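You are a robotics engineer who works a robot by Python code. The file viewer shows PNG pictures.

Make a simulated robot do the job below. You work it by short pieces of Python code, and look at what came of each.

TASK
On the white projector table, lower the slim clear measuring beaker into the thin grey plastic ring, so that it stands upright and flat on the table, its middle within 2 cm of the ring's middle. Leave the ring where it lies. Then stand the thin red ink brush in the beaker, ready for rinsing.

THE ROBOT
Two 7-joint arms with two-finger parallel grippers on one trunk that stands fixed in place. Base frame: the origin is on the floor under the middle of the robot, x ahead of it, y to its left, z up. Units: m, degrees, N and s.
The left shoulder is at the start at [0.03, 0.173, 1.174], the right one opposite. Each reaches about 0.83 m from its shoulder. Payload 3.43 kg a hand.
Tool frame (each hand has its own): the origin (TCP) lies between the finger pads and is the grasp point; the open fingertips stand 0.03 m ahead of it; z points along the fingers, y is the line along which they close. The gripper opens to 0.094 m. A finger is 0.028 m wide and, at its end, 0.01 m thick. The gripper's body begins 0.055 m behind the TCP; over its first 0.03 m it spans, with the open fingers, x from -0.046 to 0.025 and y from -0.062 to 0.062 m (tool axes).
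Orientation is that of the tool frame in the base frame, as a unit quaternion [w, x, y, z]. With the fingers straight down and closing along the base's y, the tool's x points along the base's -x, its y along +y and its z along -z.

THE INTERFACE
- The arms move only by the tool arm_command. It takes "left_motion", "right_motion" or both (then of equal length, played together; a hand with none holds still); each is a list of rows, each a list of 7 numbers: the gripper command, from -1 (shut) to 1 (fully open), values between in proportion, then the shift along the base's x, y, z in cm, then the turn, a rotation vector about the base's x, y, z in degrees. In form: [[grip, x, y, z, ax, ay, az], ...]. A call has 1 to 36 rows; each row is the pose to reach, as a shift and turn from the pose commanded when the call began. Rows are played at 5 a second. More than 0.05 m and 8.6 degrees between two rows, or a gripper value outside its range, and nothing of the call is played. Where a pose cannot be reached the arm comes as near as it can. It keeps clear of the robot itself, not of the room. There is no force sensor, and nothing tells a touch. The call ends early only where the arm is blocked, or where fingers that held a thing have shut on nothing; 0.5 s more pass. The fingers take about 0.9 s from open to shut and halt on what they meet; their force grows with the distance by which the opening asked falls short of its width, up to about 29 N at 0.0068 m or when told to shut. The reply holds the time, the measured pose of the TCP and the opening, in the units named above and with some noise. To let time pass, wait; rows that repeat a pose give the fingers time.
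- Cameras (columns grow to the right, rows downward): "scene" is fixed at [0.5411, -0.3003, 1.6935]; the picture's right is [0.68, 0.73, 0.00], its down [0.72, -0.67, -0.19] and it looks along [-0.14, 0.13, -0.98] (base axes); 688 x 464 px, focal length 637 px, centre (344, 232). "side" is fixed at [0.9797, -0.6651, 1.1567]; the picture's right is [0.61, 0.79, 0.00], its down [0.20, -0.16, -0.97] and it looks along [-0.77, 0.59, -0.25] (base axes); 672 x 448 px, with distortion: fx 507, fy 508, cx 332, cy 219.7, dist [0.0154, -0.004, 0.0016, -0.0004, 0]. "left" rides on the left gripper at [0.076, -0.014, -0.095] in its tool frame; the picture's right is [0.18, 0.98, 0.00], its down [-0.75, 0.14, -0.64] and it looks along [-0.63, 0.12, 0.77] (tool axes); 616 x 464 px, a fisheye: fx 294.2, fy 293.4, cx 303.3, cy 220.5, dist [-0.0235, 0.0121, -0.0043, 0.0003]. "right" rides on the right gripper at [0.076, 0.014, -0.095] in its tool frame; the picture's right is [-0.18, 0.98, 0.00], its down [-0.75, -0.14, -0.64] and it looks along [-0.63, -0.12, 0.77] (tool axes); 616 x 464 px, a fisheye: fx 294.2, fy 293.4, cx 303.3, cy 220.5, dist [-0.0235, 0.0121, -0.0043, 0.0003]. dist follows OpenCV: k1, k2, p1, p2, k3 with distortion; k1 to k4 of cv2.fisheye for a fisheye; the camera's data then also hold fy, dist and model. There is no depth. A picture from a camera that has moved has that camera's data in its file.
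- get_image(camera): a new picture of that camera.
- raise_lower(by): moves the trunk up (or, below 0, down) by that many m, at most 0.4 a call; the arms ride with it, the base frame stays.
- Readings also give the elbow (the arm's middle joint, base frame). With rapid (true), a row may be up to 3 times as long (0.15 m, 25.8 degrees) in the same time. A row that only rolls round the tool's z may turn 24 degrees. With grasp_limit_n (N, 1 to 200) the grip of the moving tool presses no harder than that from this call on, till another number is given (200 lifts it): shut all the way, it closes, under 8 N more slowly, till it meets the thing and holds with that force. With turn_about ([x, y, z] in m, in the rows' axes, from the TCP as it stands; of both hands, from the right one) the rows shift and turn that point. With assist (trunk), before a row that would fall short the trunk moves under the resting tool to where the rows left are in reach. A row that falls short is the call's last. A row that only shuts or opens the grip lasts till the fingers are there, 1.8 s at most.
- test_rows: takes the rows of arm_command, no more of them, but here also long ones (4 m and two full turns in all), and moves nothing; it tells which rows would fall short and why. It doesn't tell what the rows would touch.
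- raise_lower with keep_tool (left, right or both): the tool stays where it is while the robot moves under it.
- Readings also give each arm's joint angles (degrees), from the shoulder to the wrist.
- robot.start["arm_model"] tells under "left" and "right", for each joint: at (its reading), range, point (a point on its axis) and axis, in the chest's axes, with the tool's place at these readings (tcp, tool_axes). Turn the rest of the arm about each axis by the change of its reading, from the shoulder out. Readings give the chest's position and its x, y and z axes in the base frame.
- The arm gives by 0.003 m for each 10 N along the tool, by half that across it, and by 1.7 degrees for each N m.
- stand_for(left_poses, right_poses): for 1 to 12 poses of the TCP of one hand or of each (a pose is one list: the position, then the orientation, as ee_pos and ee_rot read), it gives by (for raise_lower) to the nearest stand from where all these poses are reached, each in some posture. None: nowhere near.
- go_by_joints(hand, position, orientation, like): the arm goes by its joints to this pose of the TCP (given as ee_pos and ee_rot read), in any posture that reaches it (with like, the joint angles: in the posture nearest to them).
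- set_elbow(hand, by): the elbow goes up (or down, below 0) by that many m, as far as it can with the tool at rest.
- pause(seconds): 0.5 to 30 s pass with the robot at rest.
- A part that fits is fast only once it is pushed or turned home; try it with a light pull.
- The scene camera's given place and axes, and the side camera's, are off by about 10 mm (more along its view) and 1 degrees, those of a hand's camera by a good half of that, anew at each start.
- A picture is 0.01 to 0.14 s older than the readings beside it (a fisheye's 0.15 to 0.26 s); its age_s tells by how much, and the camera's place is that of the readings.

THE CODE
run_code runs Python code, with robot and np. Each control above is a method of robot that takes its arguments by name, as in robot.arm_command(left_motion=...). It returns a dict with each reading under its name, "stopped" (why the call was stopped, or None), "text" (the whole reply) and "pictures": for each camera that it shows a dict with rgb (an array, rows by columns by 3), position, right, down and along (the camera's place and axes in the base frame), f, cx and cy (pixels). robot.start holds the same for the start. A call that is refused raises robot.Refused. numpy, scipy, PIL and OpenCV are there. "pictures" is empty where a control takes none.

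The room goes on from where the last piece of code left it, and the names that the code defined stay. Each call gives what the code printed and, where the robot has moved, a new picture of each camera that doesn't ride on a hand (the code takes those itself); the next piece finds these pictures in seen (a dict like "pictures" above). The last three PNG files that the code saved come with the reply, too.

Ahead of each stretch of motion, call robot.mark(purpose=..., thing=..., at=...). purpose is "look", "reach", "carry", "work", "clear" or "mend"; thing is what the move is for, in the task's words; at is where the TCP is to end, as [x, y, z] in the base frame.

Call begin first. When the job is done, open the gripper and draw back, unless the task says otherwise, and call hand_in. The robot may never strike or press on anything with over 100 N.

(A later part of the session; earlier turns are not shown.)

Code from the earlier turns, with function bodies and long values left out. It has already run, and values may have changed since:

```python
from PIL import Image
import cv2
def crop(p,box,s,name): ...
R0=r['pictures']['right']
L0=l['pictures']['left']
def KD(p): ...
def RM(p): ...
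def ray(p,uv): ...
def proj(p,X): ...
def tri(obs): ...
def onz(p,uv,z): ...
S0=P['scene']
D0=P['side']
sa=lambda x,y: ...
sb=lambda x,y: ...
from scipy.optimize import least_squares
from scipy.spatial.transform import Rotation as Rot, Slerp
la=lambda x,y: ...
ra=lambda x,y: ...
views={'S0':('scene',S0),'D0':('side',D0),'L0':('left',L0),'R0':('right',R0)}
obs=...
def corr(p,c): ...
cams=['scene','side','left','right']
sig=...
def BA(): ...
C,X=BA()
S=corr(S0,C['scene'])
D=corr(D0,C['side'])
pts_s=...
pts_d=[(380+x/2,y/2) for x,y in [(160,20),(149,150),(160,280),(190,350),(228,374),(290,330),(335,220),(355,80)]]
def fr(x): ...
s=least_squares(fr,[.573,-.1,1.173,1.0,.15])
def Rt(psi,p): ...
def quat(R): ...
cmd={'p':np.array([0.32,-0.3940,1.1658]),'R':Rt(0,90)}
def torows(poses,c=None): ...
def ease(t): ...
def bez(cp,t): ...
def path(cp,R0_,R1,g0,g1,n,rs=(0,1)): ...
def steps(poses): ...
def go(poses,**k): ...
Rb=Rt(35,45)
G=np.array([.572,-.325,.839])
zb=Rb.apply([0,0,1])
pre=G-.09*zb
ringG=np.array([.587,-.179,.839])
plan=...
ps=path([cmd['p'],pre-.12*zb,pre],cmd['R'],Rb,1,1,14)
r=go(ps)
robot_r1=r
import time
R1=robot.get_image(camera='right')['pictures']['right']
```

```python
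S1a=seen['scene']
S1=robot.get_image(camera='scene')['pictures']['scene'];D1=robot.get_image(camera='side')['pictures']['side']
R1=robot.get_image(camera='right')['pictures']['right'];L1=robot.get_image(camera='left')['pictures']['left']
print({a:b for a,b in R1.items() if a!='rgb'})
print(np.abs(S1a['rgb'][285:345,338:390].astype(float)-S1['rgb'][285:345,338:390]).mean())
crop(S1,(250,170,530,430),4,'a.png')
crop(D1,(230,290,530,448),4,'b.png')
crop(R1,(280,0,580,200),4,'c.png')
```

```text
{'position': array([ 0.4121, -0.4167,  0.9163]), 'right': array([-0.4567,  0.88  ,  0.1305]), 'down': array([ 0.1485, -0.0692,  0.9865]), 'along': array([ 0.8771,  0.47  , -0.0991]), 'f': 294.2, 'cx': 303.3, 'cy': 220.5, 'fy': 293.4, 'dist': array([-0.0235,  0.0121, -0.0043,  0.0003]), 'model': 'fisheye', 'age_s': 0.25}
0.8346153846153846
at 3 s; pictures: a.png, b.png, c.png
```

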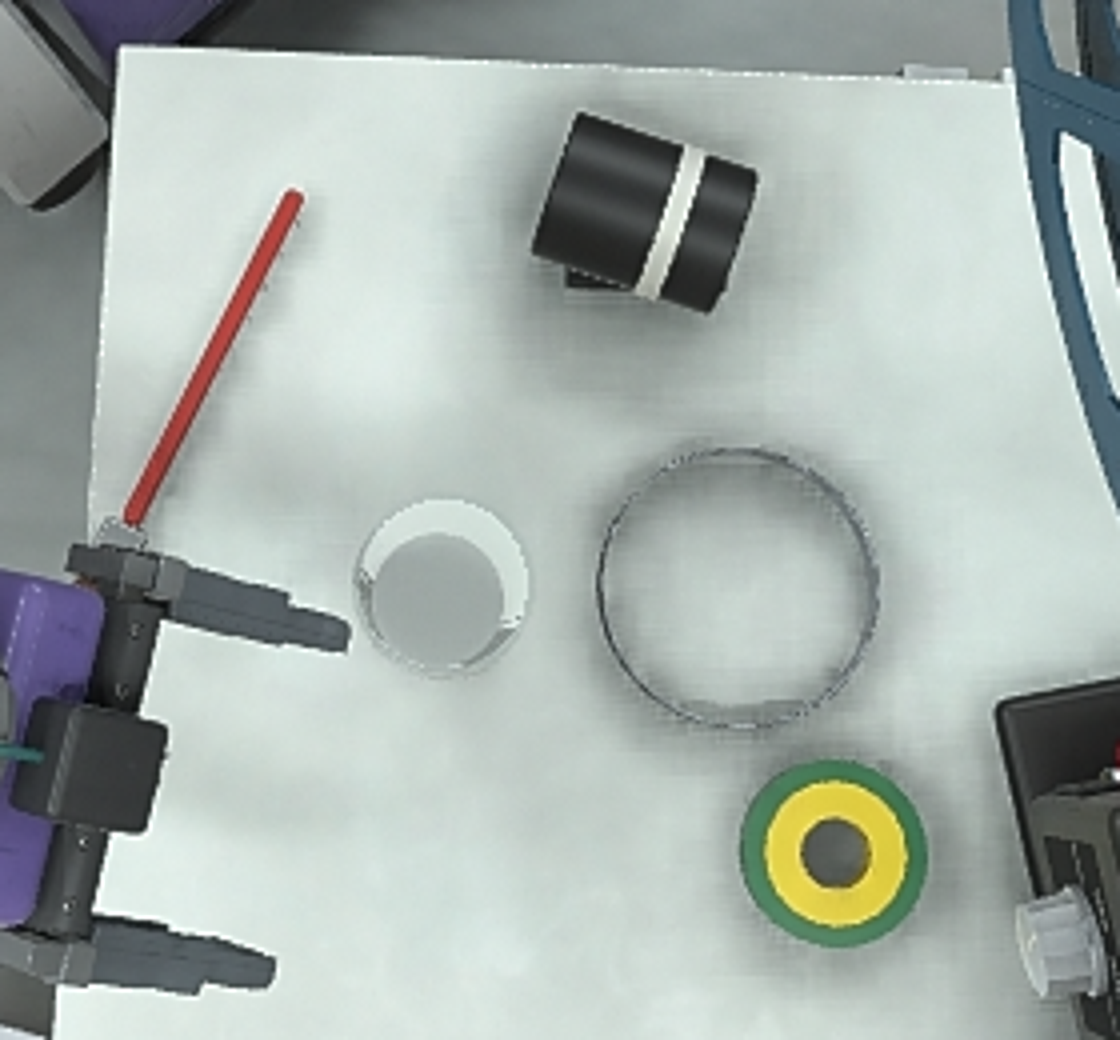

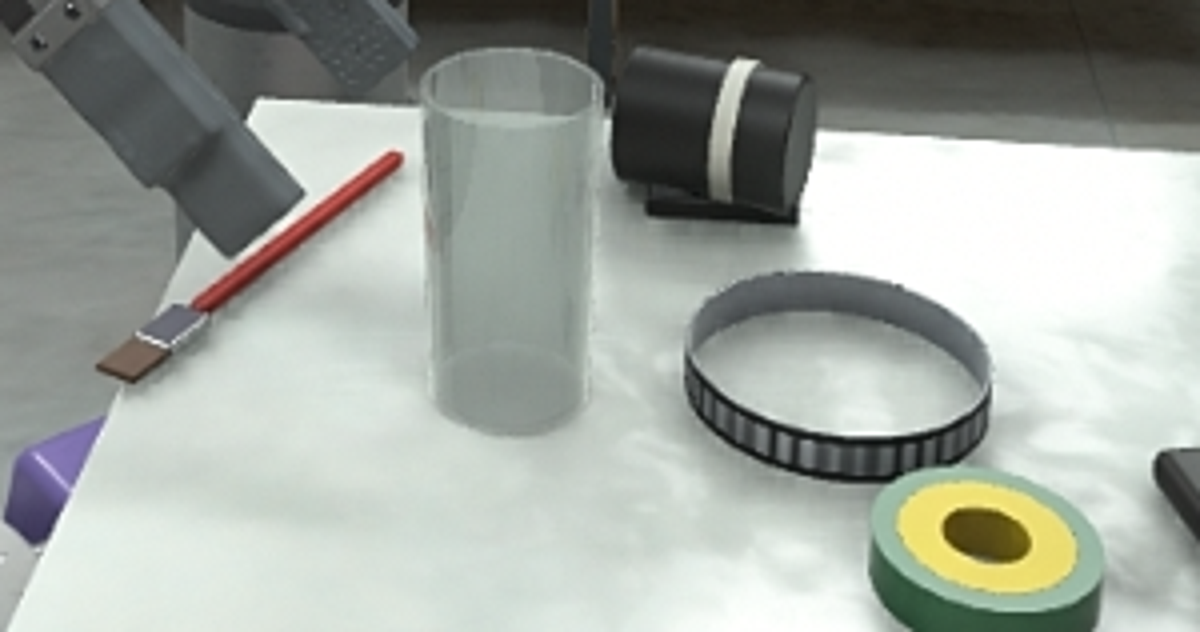

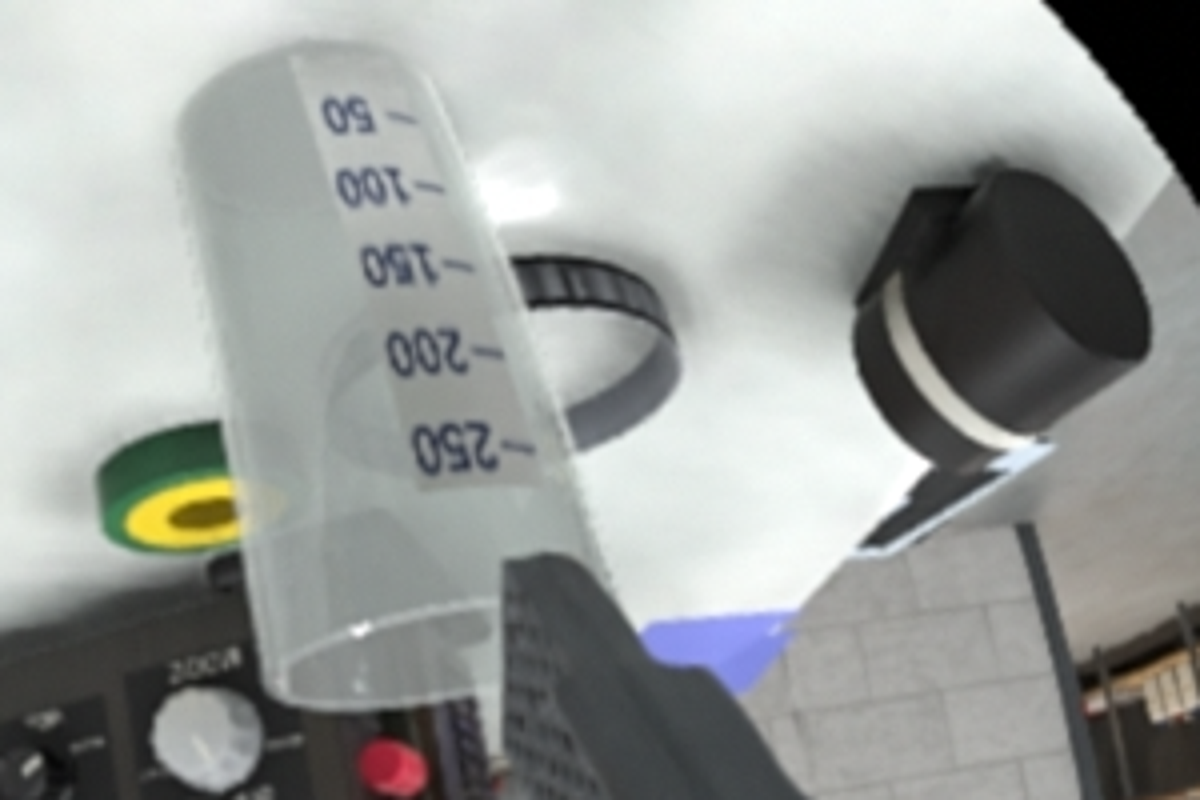

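```python
rc=lambda x,y:(280+x/4-.5,y/4-.5)
h2=lambda x,y:(x/2-.5,y/2-.5)
views['R1']=('right',R1)
obs['b2top']={'S0':sa(443,588),'D0':sb(512,87),'R1':rc(440,652)}
obs['b2bot']={'S0':sa(438,600),'D0':sb(510,388)}
obs['tape']['R1']=rc(205,513)
obs['pap1']['R1']=h2(228,144)
obs['pap3']={'R0':ra(494,870),'R1':h2(502,263),'S0':(443.5,453.5)}
obs['pap4']={'R0':ra(368,1015),'R1':h2(350,328)}
def pose(r):
    q=r['right_ee_rot'];return np.array(r['right_ee_pos']),Rot.from_quat([*q[1:],q[0]])
p1,Rr1=pose(robot_r1)
T=lambda v:p1+Rr1.apply(v)
known=[('D0',T([-.014,-.057,.03]),sb(304,193)),('D0',T([.014,-.057,.03]),sb(231,258)),('S0',T([-.014,.052,.03]),sa(350,637)),('S0',T([-.014,-.052,.03]),sa(275,972)),('R1',T([.014,.047,.03]),rc(503,560)),('R1',T([.014,-.047,.03]),h2(428,345))]
for v,x,u in known: print(v,proj(corr(views[v][1],C[views[v][0]]),x)[0]-u)
C,X=BA()
for v,x,u in known: print(v,proj(corr(views[v][1],C[views[v][0]]),x)[0]-u)
print(Rr1.inv().apply(R1['position']-p1))
```

```text
D0 [-0.0801  4.987 ]
D0 [1.0632 2.7205]
S0 [1.6456 5.1889]
S0 [1.8016 4.9412]
R1 [-14.0177   0.1301]
R1 [-8.9142 -0.5203]
scene [-0.0034  0.0082 -0.0166] [ 0.1913 -0.1943 -0.8373]
side [ 0.0084  0.0028 -0.0005] [-0.3058 -0.2683 -0.6054]
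left [ 0.0027  0.0029 -0.0017] [-0.5218  0.1048 -0.1594]
right [ 0.0096  0.0043 -0.0073] [-0.0728 -0.739  -0.3027]
corner [ 0.2818 -0.2055  0.7541] [0.003  0.0034 0.0047] {'S0': [0.2, -0.4], 'D0': [-0.1, -0.0], 'R0': [-0.4, 0.3]}
brushend [ 0.3732 -0.1947  0.7614] [0.0026 0.0033 0.0042] {'S0': [0.3, 0.0], 'D0': [-0.1, -0.2], 'R0': [-0.5, 0.6], 'L0': [0.3, -0.6]}
ferrule [ 0.4249 -0.3248  0.7615] [0.0027 0.0035 0.0039] {'S0': [-0.3, 0.3], 'D0': [-0.2, -0.0], 'R0': [0.6, 0.2], 'L0': [0.3, -0.1]}
tip [ 0.4416 -0.3672  0.7603] [0.0028 0.0036 0.0039] {'S0': [-0.0, 0.2], 'D0': [-0.1, -0.1], 'R0': [0.2, -0.0], 'L0': [0.1, -0.1]}
ringtop [ 0.5923 -0.1746  0.7718] [0.0026 0.0034 0.0037] {'S0': [0.2, -0.8], 'D0': [0.1, 0.3], 'L0': [-0.8, 0.2]}
tape [ 0.6836 -0.2148  0.7755] [0.003  0.0036 0.0034] {'S0': [0.2, -0.3], 'D0': [0.1, -0.7], 'R0': [0.8, 0.0], 'R1': [-2.7, -0.7]}
beaktop [ 0.5784 -0.3225  0.8683] [0.0025 0.0034 0.003 ] {'S0': [0.0, -0.4], 'D0': [0.3, -0.0], 'R0': [-0.9, -0.1], 'L0': [-0.1, 0.3]}
beakbot [ 0.5783 -0.3221  0.7589] [0.0028 0.0036 0.0037] {'S0': [0.1, 0.1], 'D0': [-0.4, -0.1], 'L0': [0.5, 0.2]}
projc [ 0.6868 -0.1345  0.7698] [0.0029 0.0036 0.0037] {'S0': [0.1, 0.0], 'D0': [0.1, -0.1], 'L0': [-0.1, -0.3]}
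pap1 [ 0.626  -0.4618  0.7549] [0.004  0.0043 0.0047] {'R0': [-0.1, -0.6], 'L0': [-0.1, 0.4], 'R1': [0.0, 0.1]}
pap2 [ 0.7448 -0.5507  0.7566] [0.0057 0.0058 0.0065] {'R0': [0.0, -0.1], 'L0': [-0.0, 0.1]}
b2top [ 0.5351 -0.2726  0.8732] [0.0025 0.0036 0.0029] {'S0': [-0.4, 12.5], 'D0': [0.1, 1.0], 'R1': [1.3, 0.3]}
b2bot [ 0.522  -0.259   0.7546] [0.0027 0.0035 0.0039] {'S0': [-0.2, 0.0], 'D0': [0.2, -0.0]}
pap3 [ 0.7419 -0.2973  0.7607] [0.0034 0.0038 0.0036] {'R0': [1.4, 0.0], 'R1': [-0.6, -0.0], 'S0': [-0.1, -0.1]}
pap4 [ 0.8563 -0.3906  0.7656] [0.0069 0.0044 0.0045] {'R0': [-0.4, 0.1], 'R1': [0.2, -0.0]}
D0 [-4.9391  2.8291]
D0 [-3.67    0.1934]
S0 [-2.495   2.4922]
S0 [-2.7717  1.427 ]
R1 [-31.3473  -6.4619]
R1 [-15.2941  -8.1514]
[ 0.0754  0.0149 -0.0962]
at 3 s; pictures: none, as the robot has not moved
```

```python
r=robot.pause(seconds=1.0);print(r['text']);robot_r2=r
def pics(*n): return [robot.get_image(camera=c)['pictures'][c] for c in n]
S2,D2,R2,L2=pics('scene','side','right','left')
print({a:b for a,b in R2.items() if a!='rgb'})
crop(S2,(250,170,530,430),4,'a.png')
crop(D2,(230,270,530,448),4,'b.png')
crop(R2,(280,0,580,200),4,'c.png')
```

```text
clock: 4.3
left_ee_pos: [0.4271, -0.0524, 1.1377]
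left_ee_rot: [-0.001, -0.001, 1.0, 0.001]
left_gripper_width: 0.0938
left_joint angles: [-37.7, 37.2, -4.9, 90.8, -15.2, 64.2, 41.6]
left_elbow: [0.2095, 0.1282, 1.4406]
right_ee_pos: [0.5198, -0.3596, 0.9013]
right_ee_rot: [0.363, -0.277, 0.882, 0.115]
right_gripper_width: 0.094
right_joint angles: [61.9, 54.1, 34.0, 93.8, 12.0, 17.0, -97.7]
right_elbow: [0.1776, -0.4536, 1.247]
trunk travel left (down, up): [-0.291, 0.119]
chest position: [0.0005, 0.0001, 1.1738]
chest axes: [[1.0, 0.0, 0.0], [0.0, 1.0, 0.0], [0.0, 0.0, 1.0]]
{'position': array([ 0.4118, -0.4167,  0.9165]), 'right': array([-0.4558,  0.8804,  0.1308]), 'down': array([ 0.1492, -0.0693,  0.9864]), 'along': array([ 0.8775,  0.4692, -0.0997]), 'f': 294.2, 'cx': 303.3, 'cy': 220.5, 'fy': 293.4, 'dist': array([-0.0235,  0.0121, -0.0043,  0.0003]), 'model': 'fisheye', 'age_s': 0.249}
at 4 s; pictures: scene, side, a.png, b.png, c.png
```

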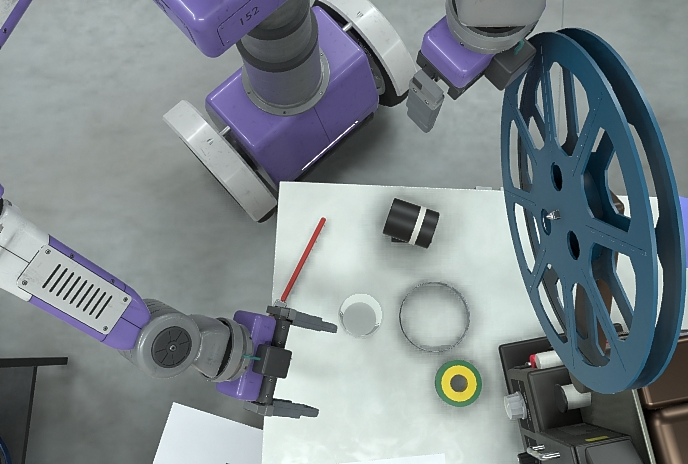

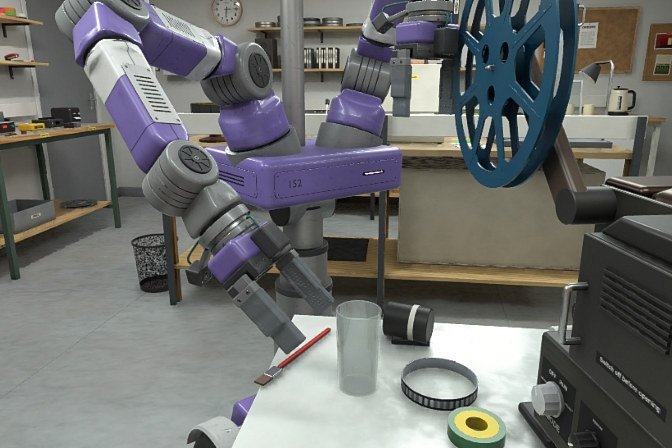

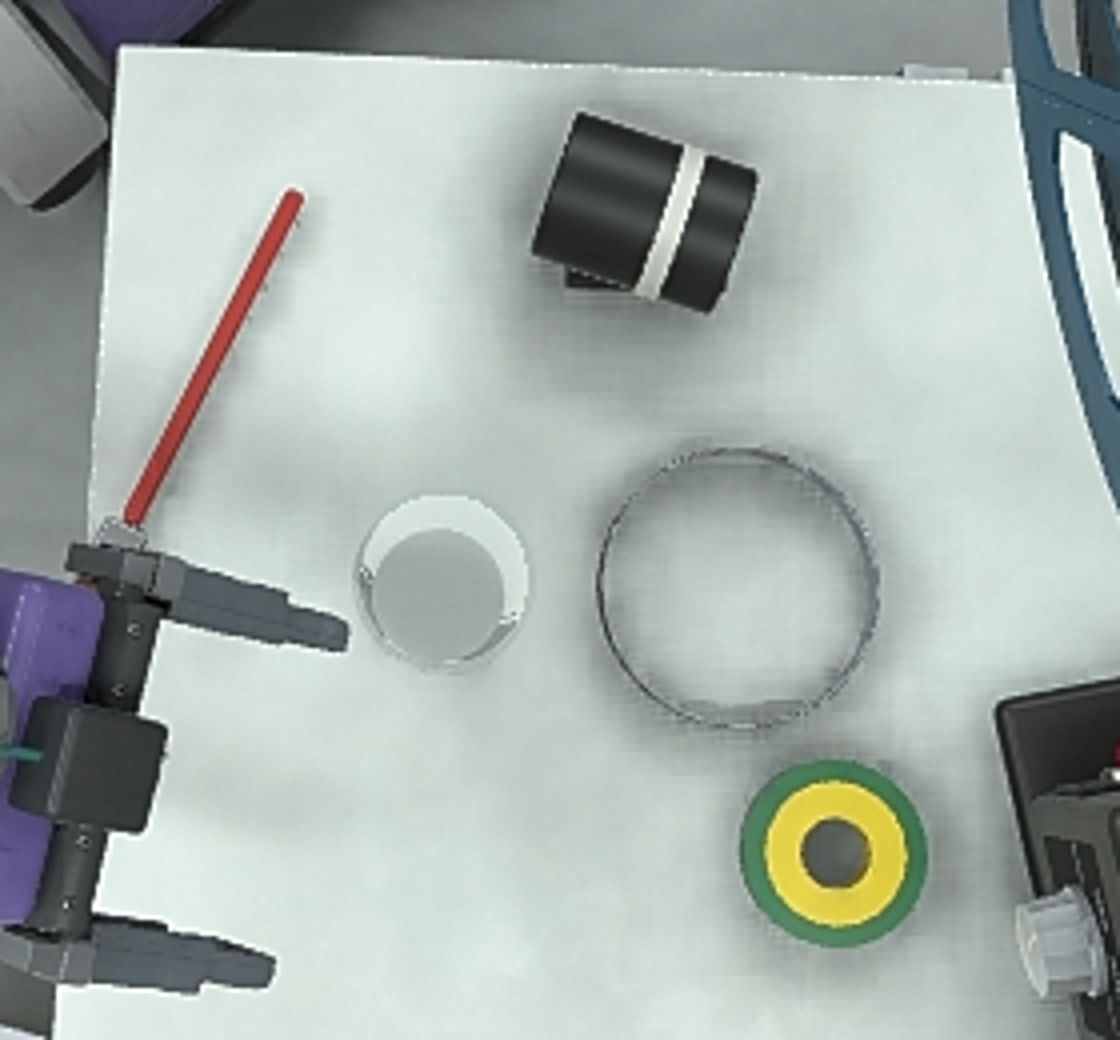

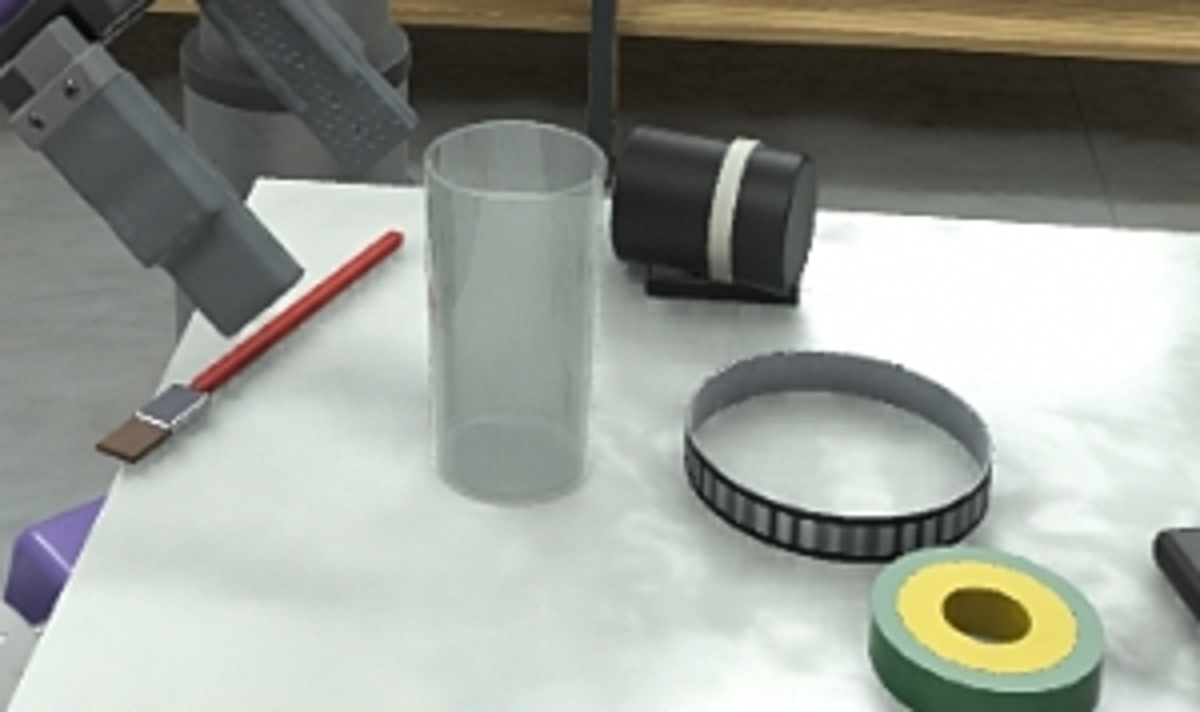

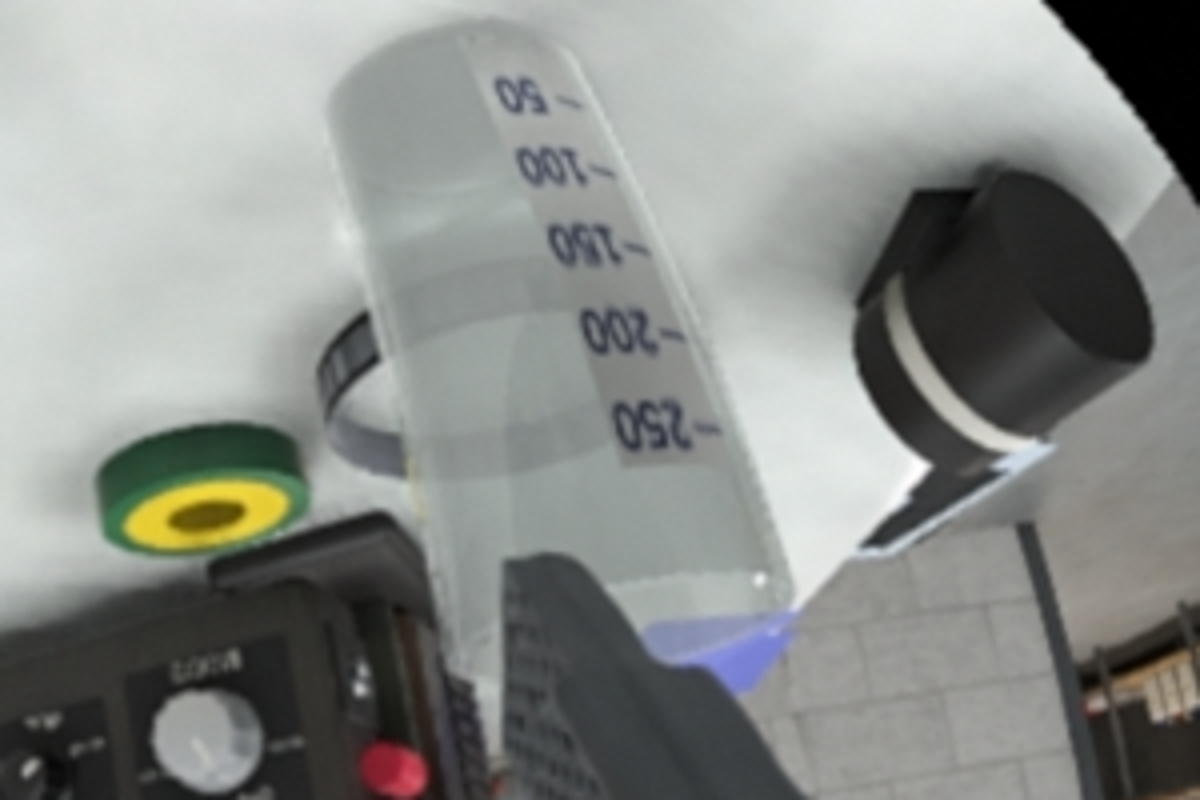

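```python
sb2=lambda x,y:(230+x/4-.5,270+y/4-.5)
views['R1']=('right',R2)
obs['b2top']={'S0':sa(444,582),'D0':sb2(516,159),'R1':rc(620,630)}
obs['b2bot']={'S0':sa(438,595),'D0':sb2(512,459),'R1':rc(458,106)}
obs['tape']['R1']=rc(206,515)
obs['lensface']={'S0':sa(556,185),'R1':rc(1068,265),'R0':ra(836,378)}
p1,Rr1=pose(robot_r2)
known=[('D0',T([-.014,-.057,.03]),sb2(302,271)),('D0',T([.014,-.057,.03]),sb2(228,337)),('S0',T([-.014,.052,.03]),sa(348,636)),('S0',T([-.014,-.052,.03]),sa(274,972)),('R1',T([.014,.047,.03]),rc(503,560)),('R1',T([.014,-.047,.03]),h2(428,345))]
C,X=BA()
for v,x,u in known: print(v,proj(corr(views[v][1],C[views[v][0]]),x)[0]-u)
def over(p,c,sets,box,s,name):
    q=corr(p,C[c]);im=Image.fromarray(p['rgb']).crop(box);a=np.array(im.resize((im.width*s,im.height*s),Image.BICUBIC))
    for pts in sets:
        for u in proj(q,np.array(pts)):
            cv2.circle(a,(int(round((u[0]+.5-box[0])*s)),int(round((u[1]+.5-box[1])*s))),2,(255,0,255),-1)
    Image.fromarray(a).save(name)
def circ(c,r,n=24): return [np.array(c)+r*np.array([np.cos(t),np.sin(t),0]) for t in np.linspace(0,2*np.pi,n,endpoint=False)]
fing=[T([x,y,.03]) for x in(-.014,.014) for y in(-.057,-.047,.047,.057)]
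sets=[circ(X['b2top'],.0295),circ(X['b2bot'],.0265),circ(X['ringtop'],.0505),fing]
over(R2,'right',sets,(150,0,580,300),3,'a.png');over(D2,'side',sets,(230,270,530,448),4,'b.png');over(S2,'scene',sets,(250,170,530,430),4,'c.png')
```

```text
scene [-0.0035 -0.0025 -0.0111] [-0.2279 -0.3521 -0.3581]
side [0.0031 0.0019 0.0057] [-0.1038  0.0837  0.0315]
left [ 0.0005  0.0024 -0.0015] [-0.1547  0.049   0.162 ]
right [ 0.0009  0.0001 -0.0014] [0.1263 0.176  0.4534]
corner [ 0.2797 -0.2054  0.76  ] [0.0024 0.0026 0.0039] {'S0': [-0.0, 0.1], 'D0': [-0.1, 0.1], 'R0': [0.2, -0.0]}
brushend [ 0.3696 -0.1947  0.7658] [0.002  0.0025 0.0034] {'S0': [0.2, 0.2], 'D0': [-0.2, -0.1], 'R0': [-0.1, 0.2], 'L0': [0.2, -0.3]}
ferrule [ 0.4197 -0.3238  0.7659] [0.0021 0.0026 0.0033] {'S0': [-0.4, 0.5], 'D0': [0.1, -0.0], 'R0': [0.6, -0.2], 'L0': [0.1, -0.0]}
tip [ 0.4358 -0.3659  0.7646] [0.0022 0.0027 0.0033] {'S0': [-0.1, 0.2], 'D0': [0.3, -0.0], 'R0': [-0.1, -0.3], 'L0': [-0.2, -0.1]}
ringtop [ 0.5868 -0.1757  0.7736] [0.0018 0.0026 0.0031] {'S0': [0.2, -0.7], 'D0': [-0.1, 0.3], 'L0': [-0.6, 0.3]}
tape [ 0.6777 -0.2168  0.7763] [0.0021 0.0026 0.0029] {'S0': [-0.0, 0.2], 'D0': [0.1, -0.1], 'R0': [-0.1, -0.2], 'R1': [0.1, -0.0]}
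beaktop [ 0.5718 -0.3221  0.87  ] [0.0018 0.0025 0.0026] {'S0': [-0.1, -0.1], 'D0': [-0.0, 0.1], 'R0': [0.1, 0.1], 'L0': [-0.0, 0.1]}
beakbot [ 0.5715 -0.3222  0.7615] [0.002  0.0026 0.0031] {'S0': [-0.0, 0.1], 'D0': [-0.2, -0.0], 'L0': [0.4, 0.2]}
projc [ 0.6811 -0.1365  0.7705] [0.002  0.0027 0.0032] {'S0': [0.0, 0.1], 'D0': [-0.0, -0.0], 'L0': [0.1, -0.1]}
pap1 [ 0.6157 -0.4576  0.7602] [0.003  0.0033 0.0038] {'R0': [-0.2, -0.2], 'L0': [-0.1, 0.2], 'R1': [0.1, 0.0]}
pap2 [ 0.7305 -0.544   0.7615] [0.0047 0.0046 0.0057] {'R0': [-0.0, 0.4], 'L0': [0.1, -0.3]}
b2top [ 0.516  -0.2586  0.8709] [0.0017 0.0024 0.0025] {'S0': [-0.1, -0.2], 'D0': [0.1, -0.1], 'R1': [-0.1, -0.0]}
b2bot [ 0.5149 -0.2575  0.7596] [0.0018 0.0025 0.0031] {'S0': [-0.1, -0.3], 'D0': [0.1, 0.0], 'R1': [-0.1, 0.1]}
pap3 [ 0.7357 -0.2988  0.7592] [0.0025 0.0028 0.0031] {'R0': [0.2, -0.3], 'R1': [-0.2, 0.1], 'S0': [0.0, -0.0]}
pap4 [ 0.854  -0.3878  0.7594] [0.0061 0.0034 0.0041] {'R0': [-0.1, 0.0], 'R1': [0.1, -0.0]}
lensface [ 0.4361 -0.125   0.7885] [0.0016 0.0026 0.0029] {'S0': [0.5, -0.1], 'R1': [0.5, -0.2], 'R0': [-0.8, 0.6]}
D0 [-1.7914  7.6937]
D0 [-0.433   5.1713]
S0 [0.3788 7.0607]
S0 [0.4559 6.4297]
R1 [-16.509   -0.6904]
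R1 [-9.5091 -0.6861]
at 4 s; pictures: a.png, b.png, c.png
```

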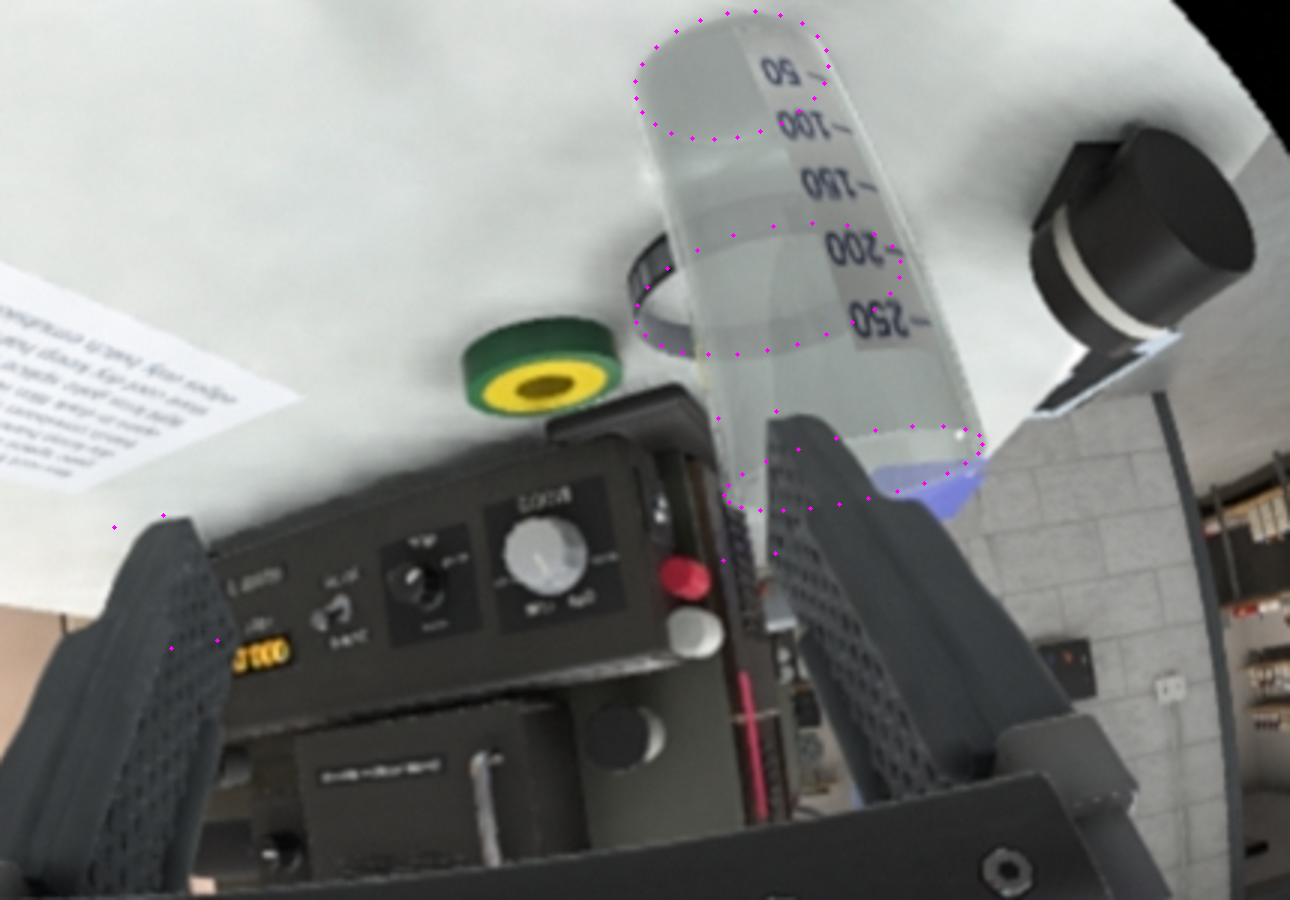

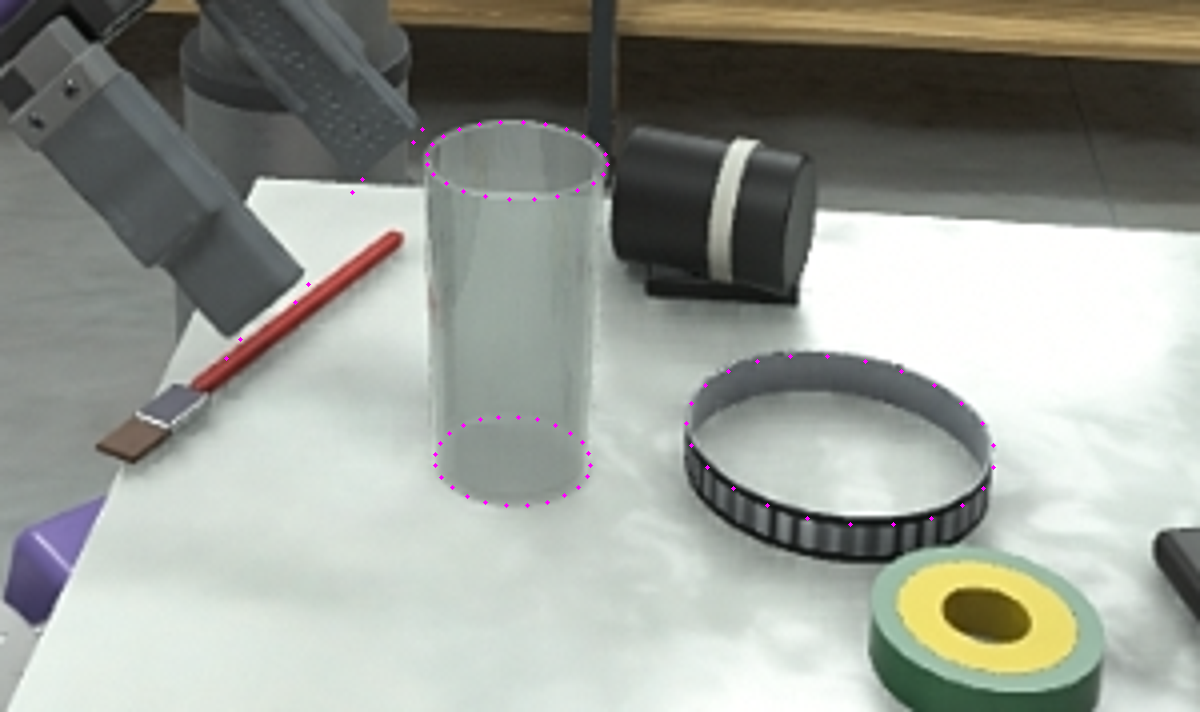

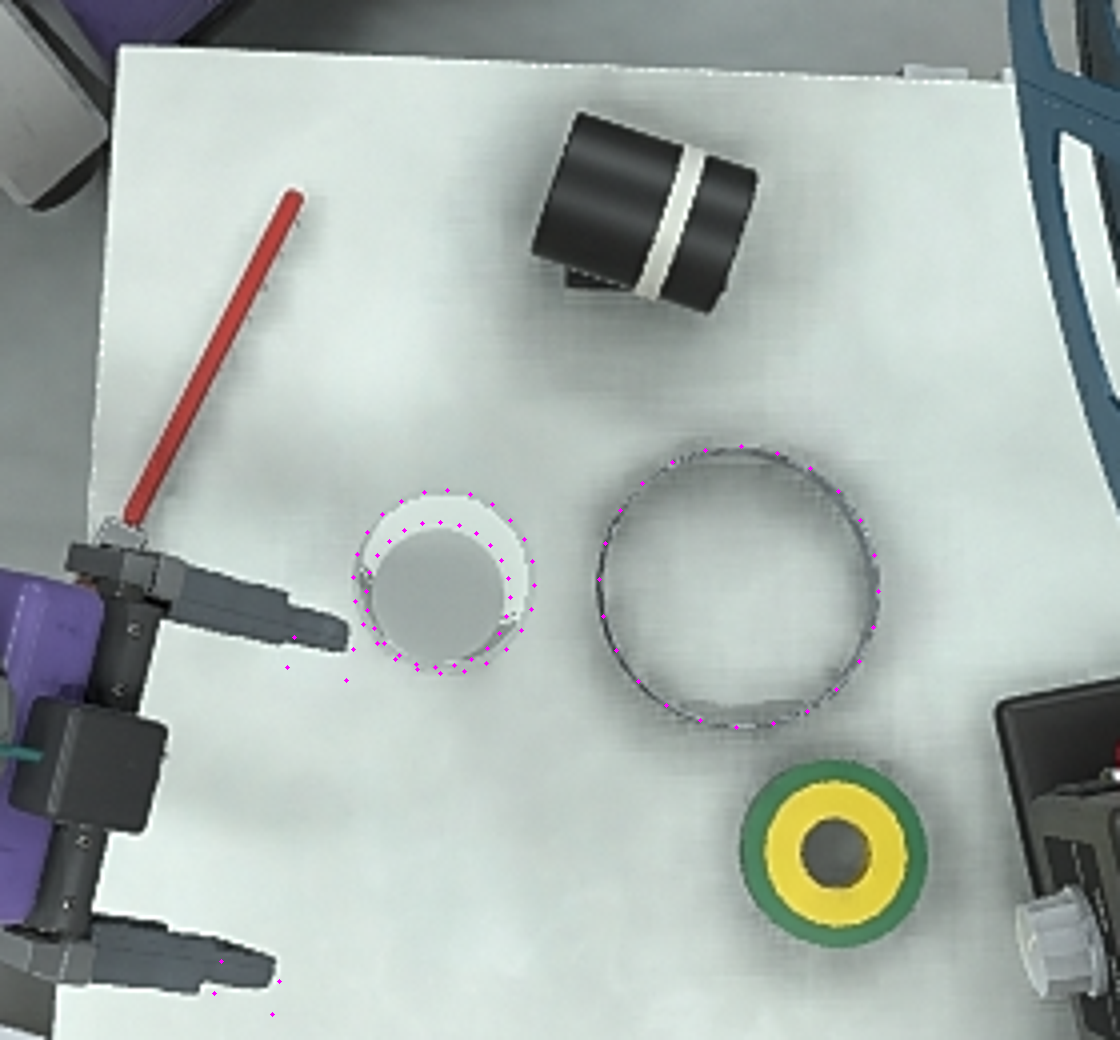

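```python
h3=lambda x,y:(150+x/3-.5,y/3-.5)
known=[('D0',T([-.013,-.056,.03]),sb2(302,271),.8),('D0',T([.013,-.056,.03]),sb2(228,337),.8),('D0',T([-.013,.047,.03]),sb2(417,124),.8),('D0',T([.013,.047,.03]),sb2(352,178),1.2),('S0',T([-.013,.052,.03]),sa(348,636),.7),('S0',T([-.013,-.052,.03]),sa(274,972),.7),('R1',T([.013,.047,.03]),rc(503,560),3),('R1',T([.013,-.047,.03]),h3(190,518),3),('R1',T([-.013,-.047,.03]),h3(238,635),3),('R1',T([-.013,.047,.03]),h3(768,560),3)]
def BA(verbose=True):
    names=list(obs)
    x0=np.r_[np.zeros(24),np.concatenate([tri([(views[v][1],u) for v,u in obs[n].items()])[0] for n in names])]
    def f(x):
        C={c:x[6*i:6*i+6] for i,c in enumerate(cams)}
        r=[C[c]/sig[c] for c in cams]
        V={v:corr(p,C[c]) for v,(c,p) in views.items()}
        for i,n in enumerate(names):
            for v,u in obs[n].items(): r.append((proj(V[v],x[24+3*i:27+3*i])[0]-u)/.6)
        for v,p,u,s in known: r.append((proj(V[v],p)[0]-u)/s)
        return np.concatenate(r)
    s=least_squares(f,x0,x_scale=.01,loss='soft_l1',f_scale=2)
    cov=np.linalg.inv(s.jac.T@s.jac);sd=np.sqrt(np.diag(cov))
    C={c:s.x[6*i:6*i+6] for i,c in enumerate(cams)}
    X={n:s.x[24+3*i:27+3*i] for i,n in enumerate(names)}
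    for c in cams: print(c,C[c][:3],np.degrees(C[c][3:]))
    for i,n in enumerate(names): print(n,X[n],sd[24+3*i:27+3*i],{v:np.round(proj(corr(views[v][1],C[views[v][0]]),X[n])[0]-u,1).tolist() for v,u in obs[n].items()})
    for v,x,u,s in known: print(v,proj(corr(views[v][1],C[views[v][0]]),x)[0]-u)
    return C,X
C,X=BA()
```

```text
scene [-0.0063  0.0041 -0.0151] [-0.2146 -0.2049 -0.6405]
side [ 0.0035  0.0045 -0.0017] [-0.1812 -0.1476 -0.5282]
left [-0.0019  0.0031 -0.0003] [-0.385  -0.0265  0.0173]
right [-0.007  -0.0016  0.0002] [-0.4351  0.5563  0.4514]
corner [ 0.2829 -0.2102  0.756 ] [0.0013 0.0014 0.0023] {'S0': [-0.1, 0.0], 'D0': [-0.2, 0.1], 'R0': [0.3, 0.0]}
brushend [ 0.3734 -0.199   0.7625] [0.0011 0.0012 0.0018] {'S0': [0.2, 0.1], 'D0': [-0.1, 0.0], 'R0': [-0.0, 0.3], 'L0': [0.0, -0.5]}
ferrule [ 0.4245 -0.3287  0.7625] [0.0011 0.001  0.0014] {'S0': [-0.3, 0.4], 'D0': [-0.1, 0.0], 'R0': [0.6, -0.0], 'L0': [0.2, -0.0]}
tip [ 0.4409 -0.3709  0.7611] [0.0011 0.0009 0.0014] {'S0': [0.0, 0.1], 'D0': [0.0, -0.1], 'R0': [-0.0, -0.1], 'L0': [0.0, 0.0]}
ringtop [ 0.5918 -0.1793  0.7724] [0.001  0.0012 0.0015] {'S0': [0.1, -0.8], 'D0': [0.0, 0.3], 'L0': [-0.8, 0.3]}
tape [ 0.6833 -0.2203  0.7762] [0.001  0.001  0.0012] {'S0': [0.0, 0.2], 'D0': [0.2, -0.4], 'R0': [-0.2, -0.1], 'R1': [-0.1, -0.3]}
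beaktop [ 0.5771 -0.3267  0.8682] [0.0008 0.0007 0.001 ] {'S0': [-0.2, -0.2], 'D0': [0.1, 0.1], 'R0': [0.0, 0.3], 'L0': [-0.0, 0.1]}
beakbot [ 0.5773 -0.3264  0.7595] [0.001  0.0009 0.0013] {'S0': [0.1, 0.0], 'D0': [-0.4, -0.0], 'L0': [0.5, 0.3]}
projc [ 0.6862 -0.1396  0.7704] [0.0012 0.0013 0.0017] {'S0': [-0.1, -0.0], 'D0': [0.1, -0.0], 'L0': [-0.0, 0.0]}
pap1 [ 0.6209 -0.4617  0.7597] [0.0024 0.0014 0.0023] {'R0': [0.1, -0.3], 'L0': [-0.0, 0.2], 'R1': [-0.1, 0.0]}
pap2 [ 0.7366 -0.5485  0.7619] [0.0042 0.0029 0.0045] {'R0': [-0.0, 0.3], 'L0': [0.1, -0.3]}
b2top [ 0.5208 -0.2632  0.8695] [0.0007 0.0008 0.0008] {'S0': [-0.2, -0.3], 'D0': [0.3, -0.4], 'R1': [-0.3, -0.1]}
b2bot [ 0.5204 -0.2618  0.7581] [0.0009 0.001  0.0012] {'S0': [0.0, -0.1], 'D0': [0.1, -0.2], 'R1': [-0.2, -0.1]}
pap3 [ 0.7416 -0.3022  0.7598] [0.0016 0.001  0.0016] {'R0': [0.3, -0.2], 'R1': [-0.2, 0.1], 'S0': [0.0, -0.1]}
pap4 [ 0.8616 -0.3908  0.7602] [0.0055 0.0014 0.0027] {'R0': [0.1, -0.0], 'R1': [-0.1, 0.0]}
lensface [ 0.4403 -0.129   0.7869] [0.001  0.0015 0.0013] {'S0': [0.5, -0.1], 'R1': [0.7, -0.3], 'R0': [-0.7, 1.1]}
D0 [-1.2116  2.5328]
D0 [ 1.5011 -1.2883]
D0 [-0.7811  1.2026]
D0 [ 1.5591 -0.9133]
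S0 [-0.0282  1.3345]
S0 [-0.2122  0.0039]
R1 [-1.9332  1.8421]
R1 [3.1817 0.0979]
R1 [3.2618 0.2711]
R1 [-2.349  -1.1152]
at 4 s; pictures: none, as the robot has not moved
```

```python
cmd['p']=np.array([.5199,-.3600,.9016])  # re-anchor near the readings
B=np.array([.5206,-.2626]);ZT=.7585
Rb=Rt(46,45);zb=Rb.apply([0,0,1]);G=np.r_[B,.840]
ps=path([cmd['p'],G-.115*zb,G-.09*zb,G],cmd['R'],Rb,1,1,10,rs=(0,.6))
fp=np.array([[x,y,z] for x in(-.016,0,.016) for y in(-.06,-.053,-.047,.047,.053,.06) for z in np.linspace(-.055,.03,12)])
def clear(ps,B,fp):
    out=[]
    for g,p,R in ps:
        w=p+R.apply(fp);dr=np.maximum(np.linalg.norm(w[:,:2]-B,axis=1)-.03,0);dz=np.maximum(w[:,2]-.87,0);out.append(np.hypot(dr,dz).min())
    return np.array(out)
cl=clear(ps,B,fp);print(cl,steps(ps))
t=robot.test_rows(right_motion=torows(ps))['text'];print(t)
if cl.min()>.008 and 'every row' in t:
    robot.mark(purpose='reach',thing='slim clear measuring beaker',at=G.tolist())
    r=go(ps);r3=r
    S3,D3,R3=pics('scene','side','right')
    sets=[circ(X['b2top'],.0295),circ(X['b2bot'],.0265),circ(X['ringtop'],.0505)]
    over(R3,'right',sets,(0,0,616,464),2,'a.png');over(D3,'side',sets,(230,230,530,448),4,'b.png');over(S3,'scene',sets,(250,170,530,430),4,'c.png')
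```

```text
[0.0158 0.0209 0.0263 0.0298 0.0285 0.0207 0.0164 0.017  0.017  0.017 ] (np.float64(0.023424113158284257), np.float64(2.6481481481481515))
every row is in reach
stopped None | cmd [ 0.5206 -0.2626  0.84  ] [ 0.3523 -0.361   0.8504  0.1495]
clock: 6.8
left_ee_pos: [0.4272, -0.0523, 1.1378]
left_ee_rot: [-0.001, -0.001, 1.0, 0.001]
left_gripper_width: 0.0938
left_joint angles: [-37.7, 37.2, -4.9, 90.8, -15.2, 64.2, 41.6]
left_elbow: [0.2095, 0.1282, 1.4406]
right_ee_pos: [0.5203, -0.2642, 0.8415]
right_ee_rot: [0.353, -0.36, 0.85, 0.149]
right_gripper_width: 0.094
right_joint angles: [55.7, 64.6, 32.8, 94.3, 6.6, 12.2, -101.5]
right_elbow: [0.2173, -0.436, 1.1957]
right joints allow a turn about the tool's z of: [320.0, -130.0]
trunk travel left (down, up): [-0.291, 0.119]
chest position: [0.0005, 0.0001, 1.1738]
chest axes: [[1.0, 0.0, 0.0], [0.0, 1.0, 0.0], [0.0, 0.0, 1.0]]
at 7 s; pictures: scene, side, a.png, b.png, c.png
```

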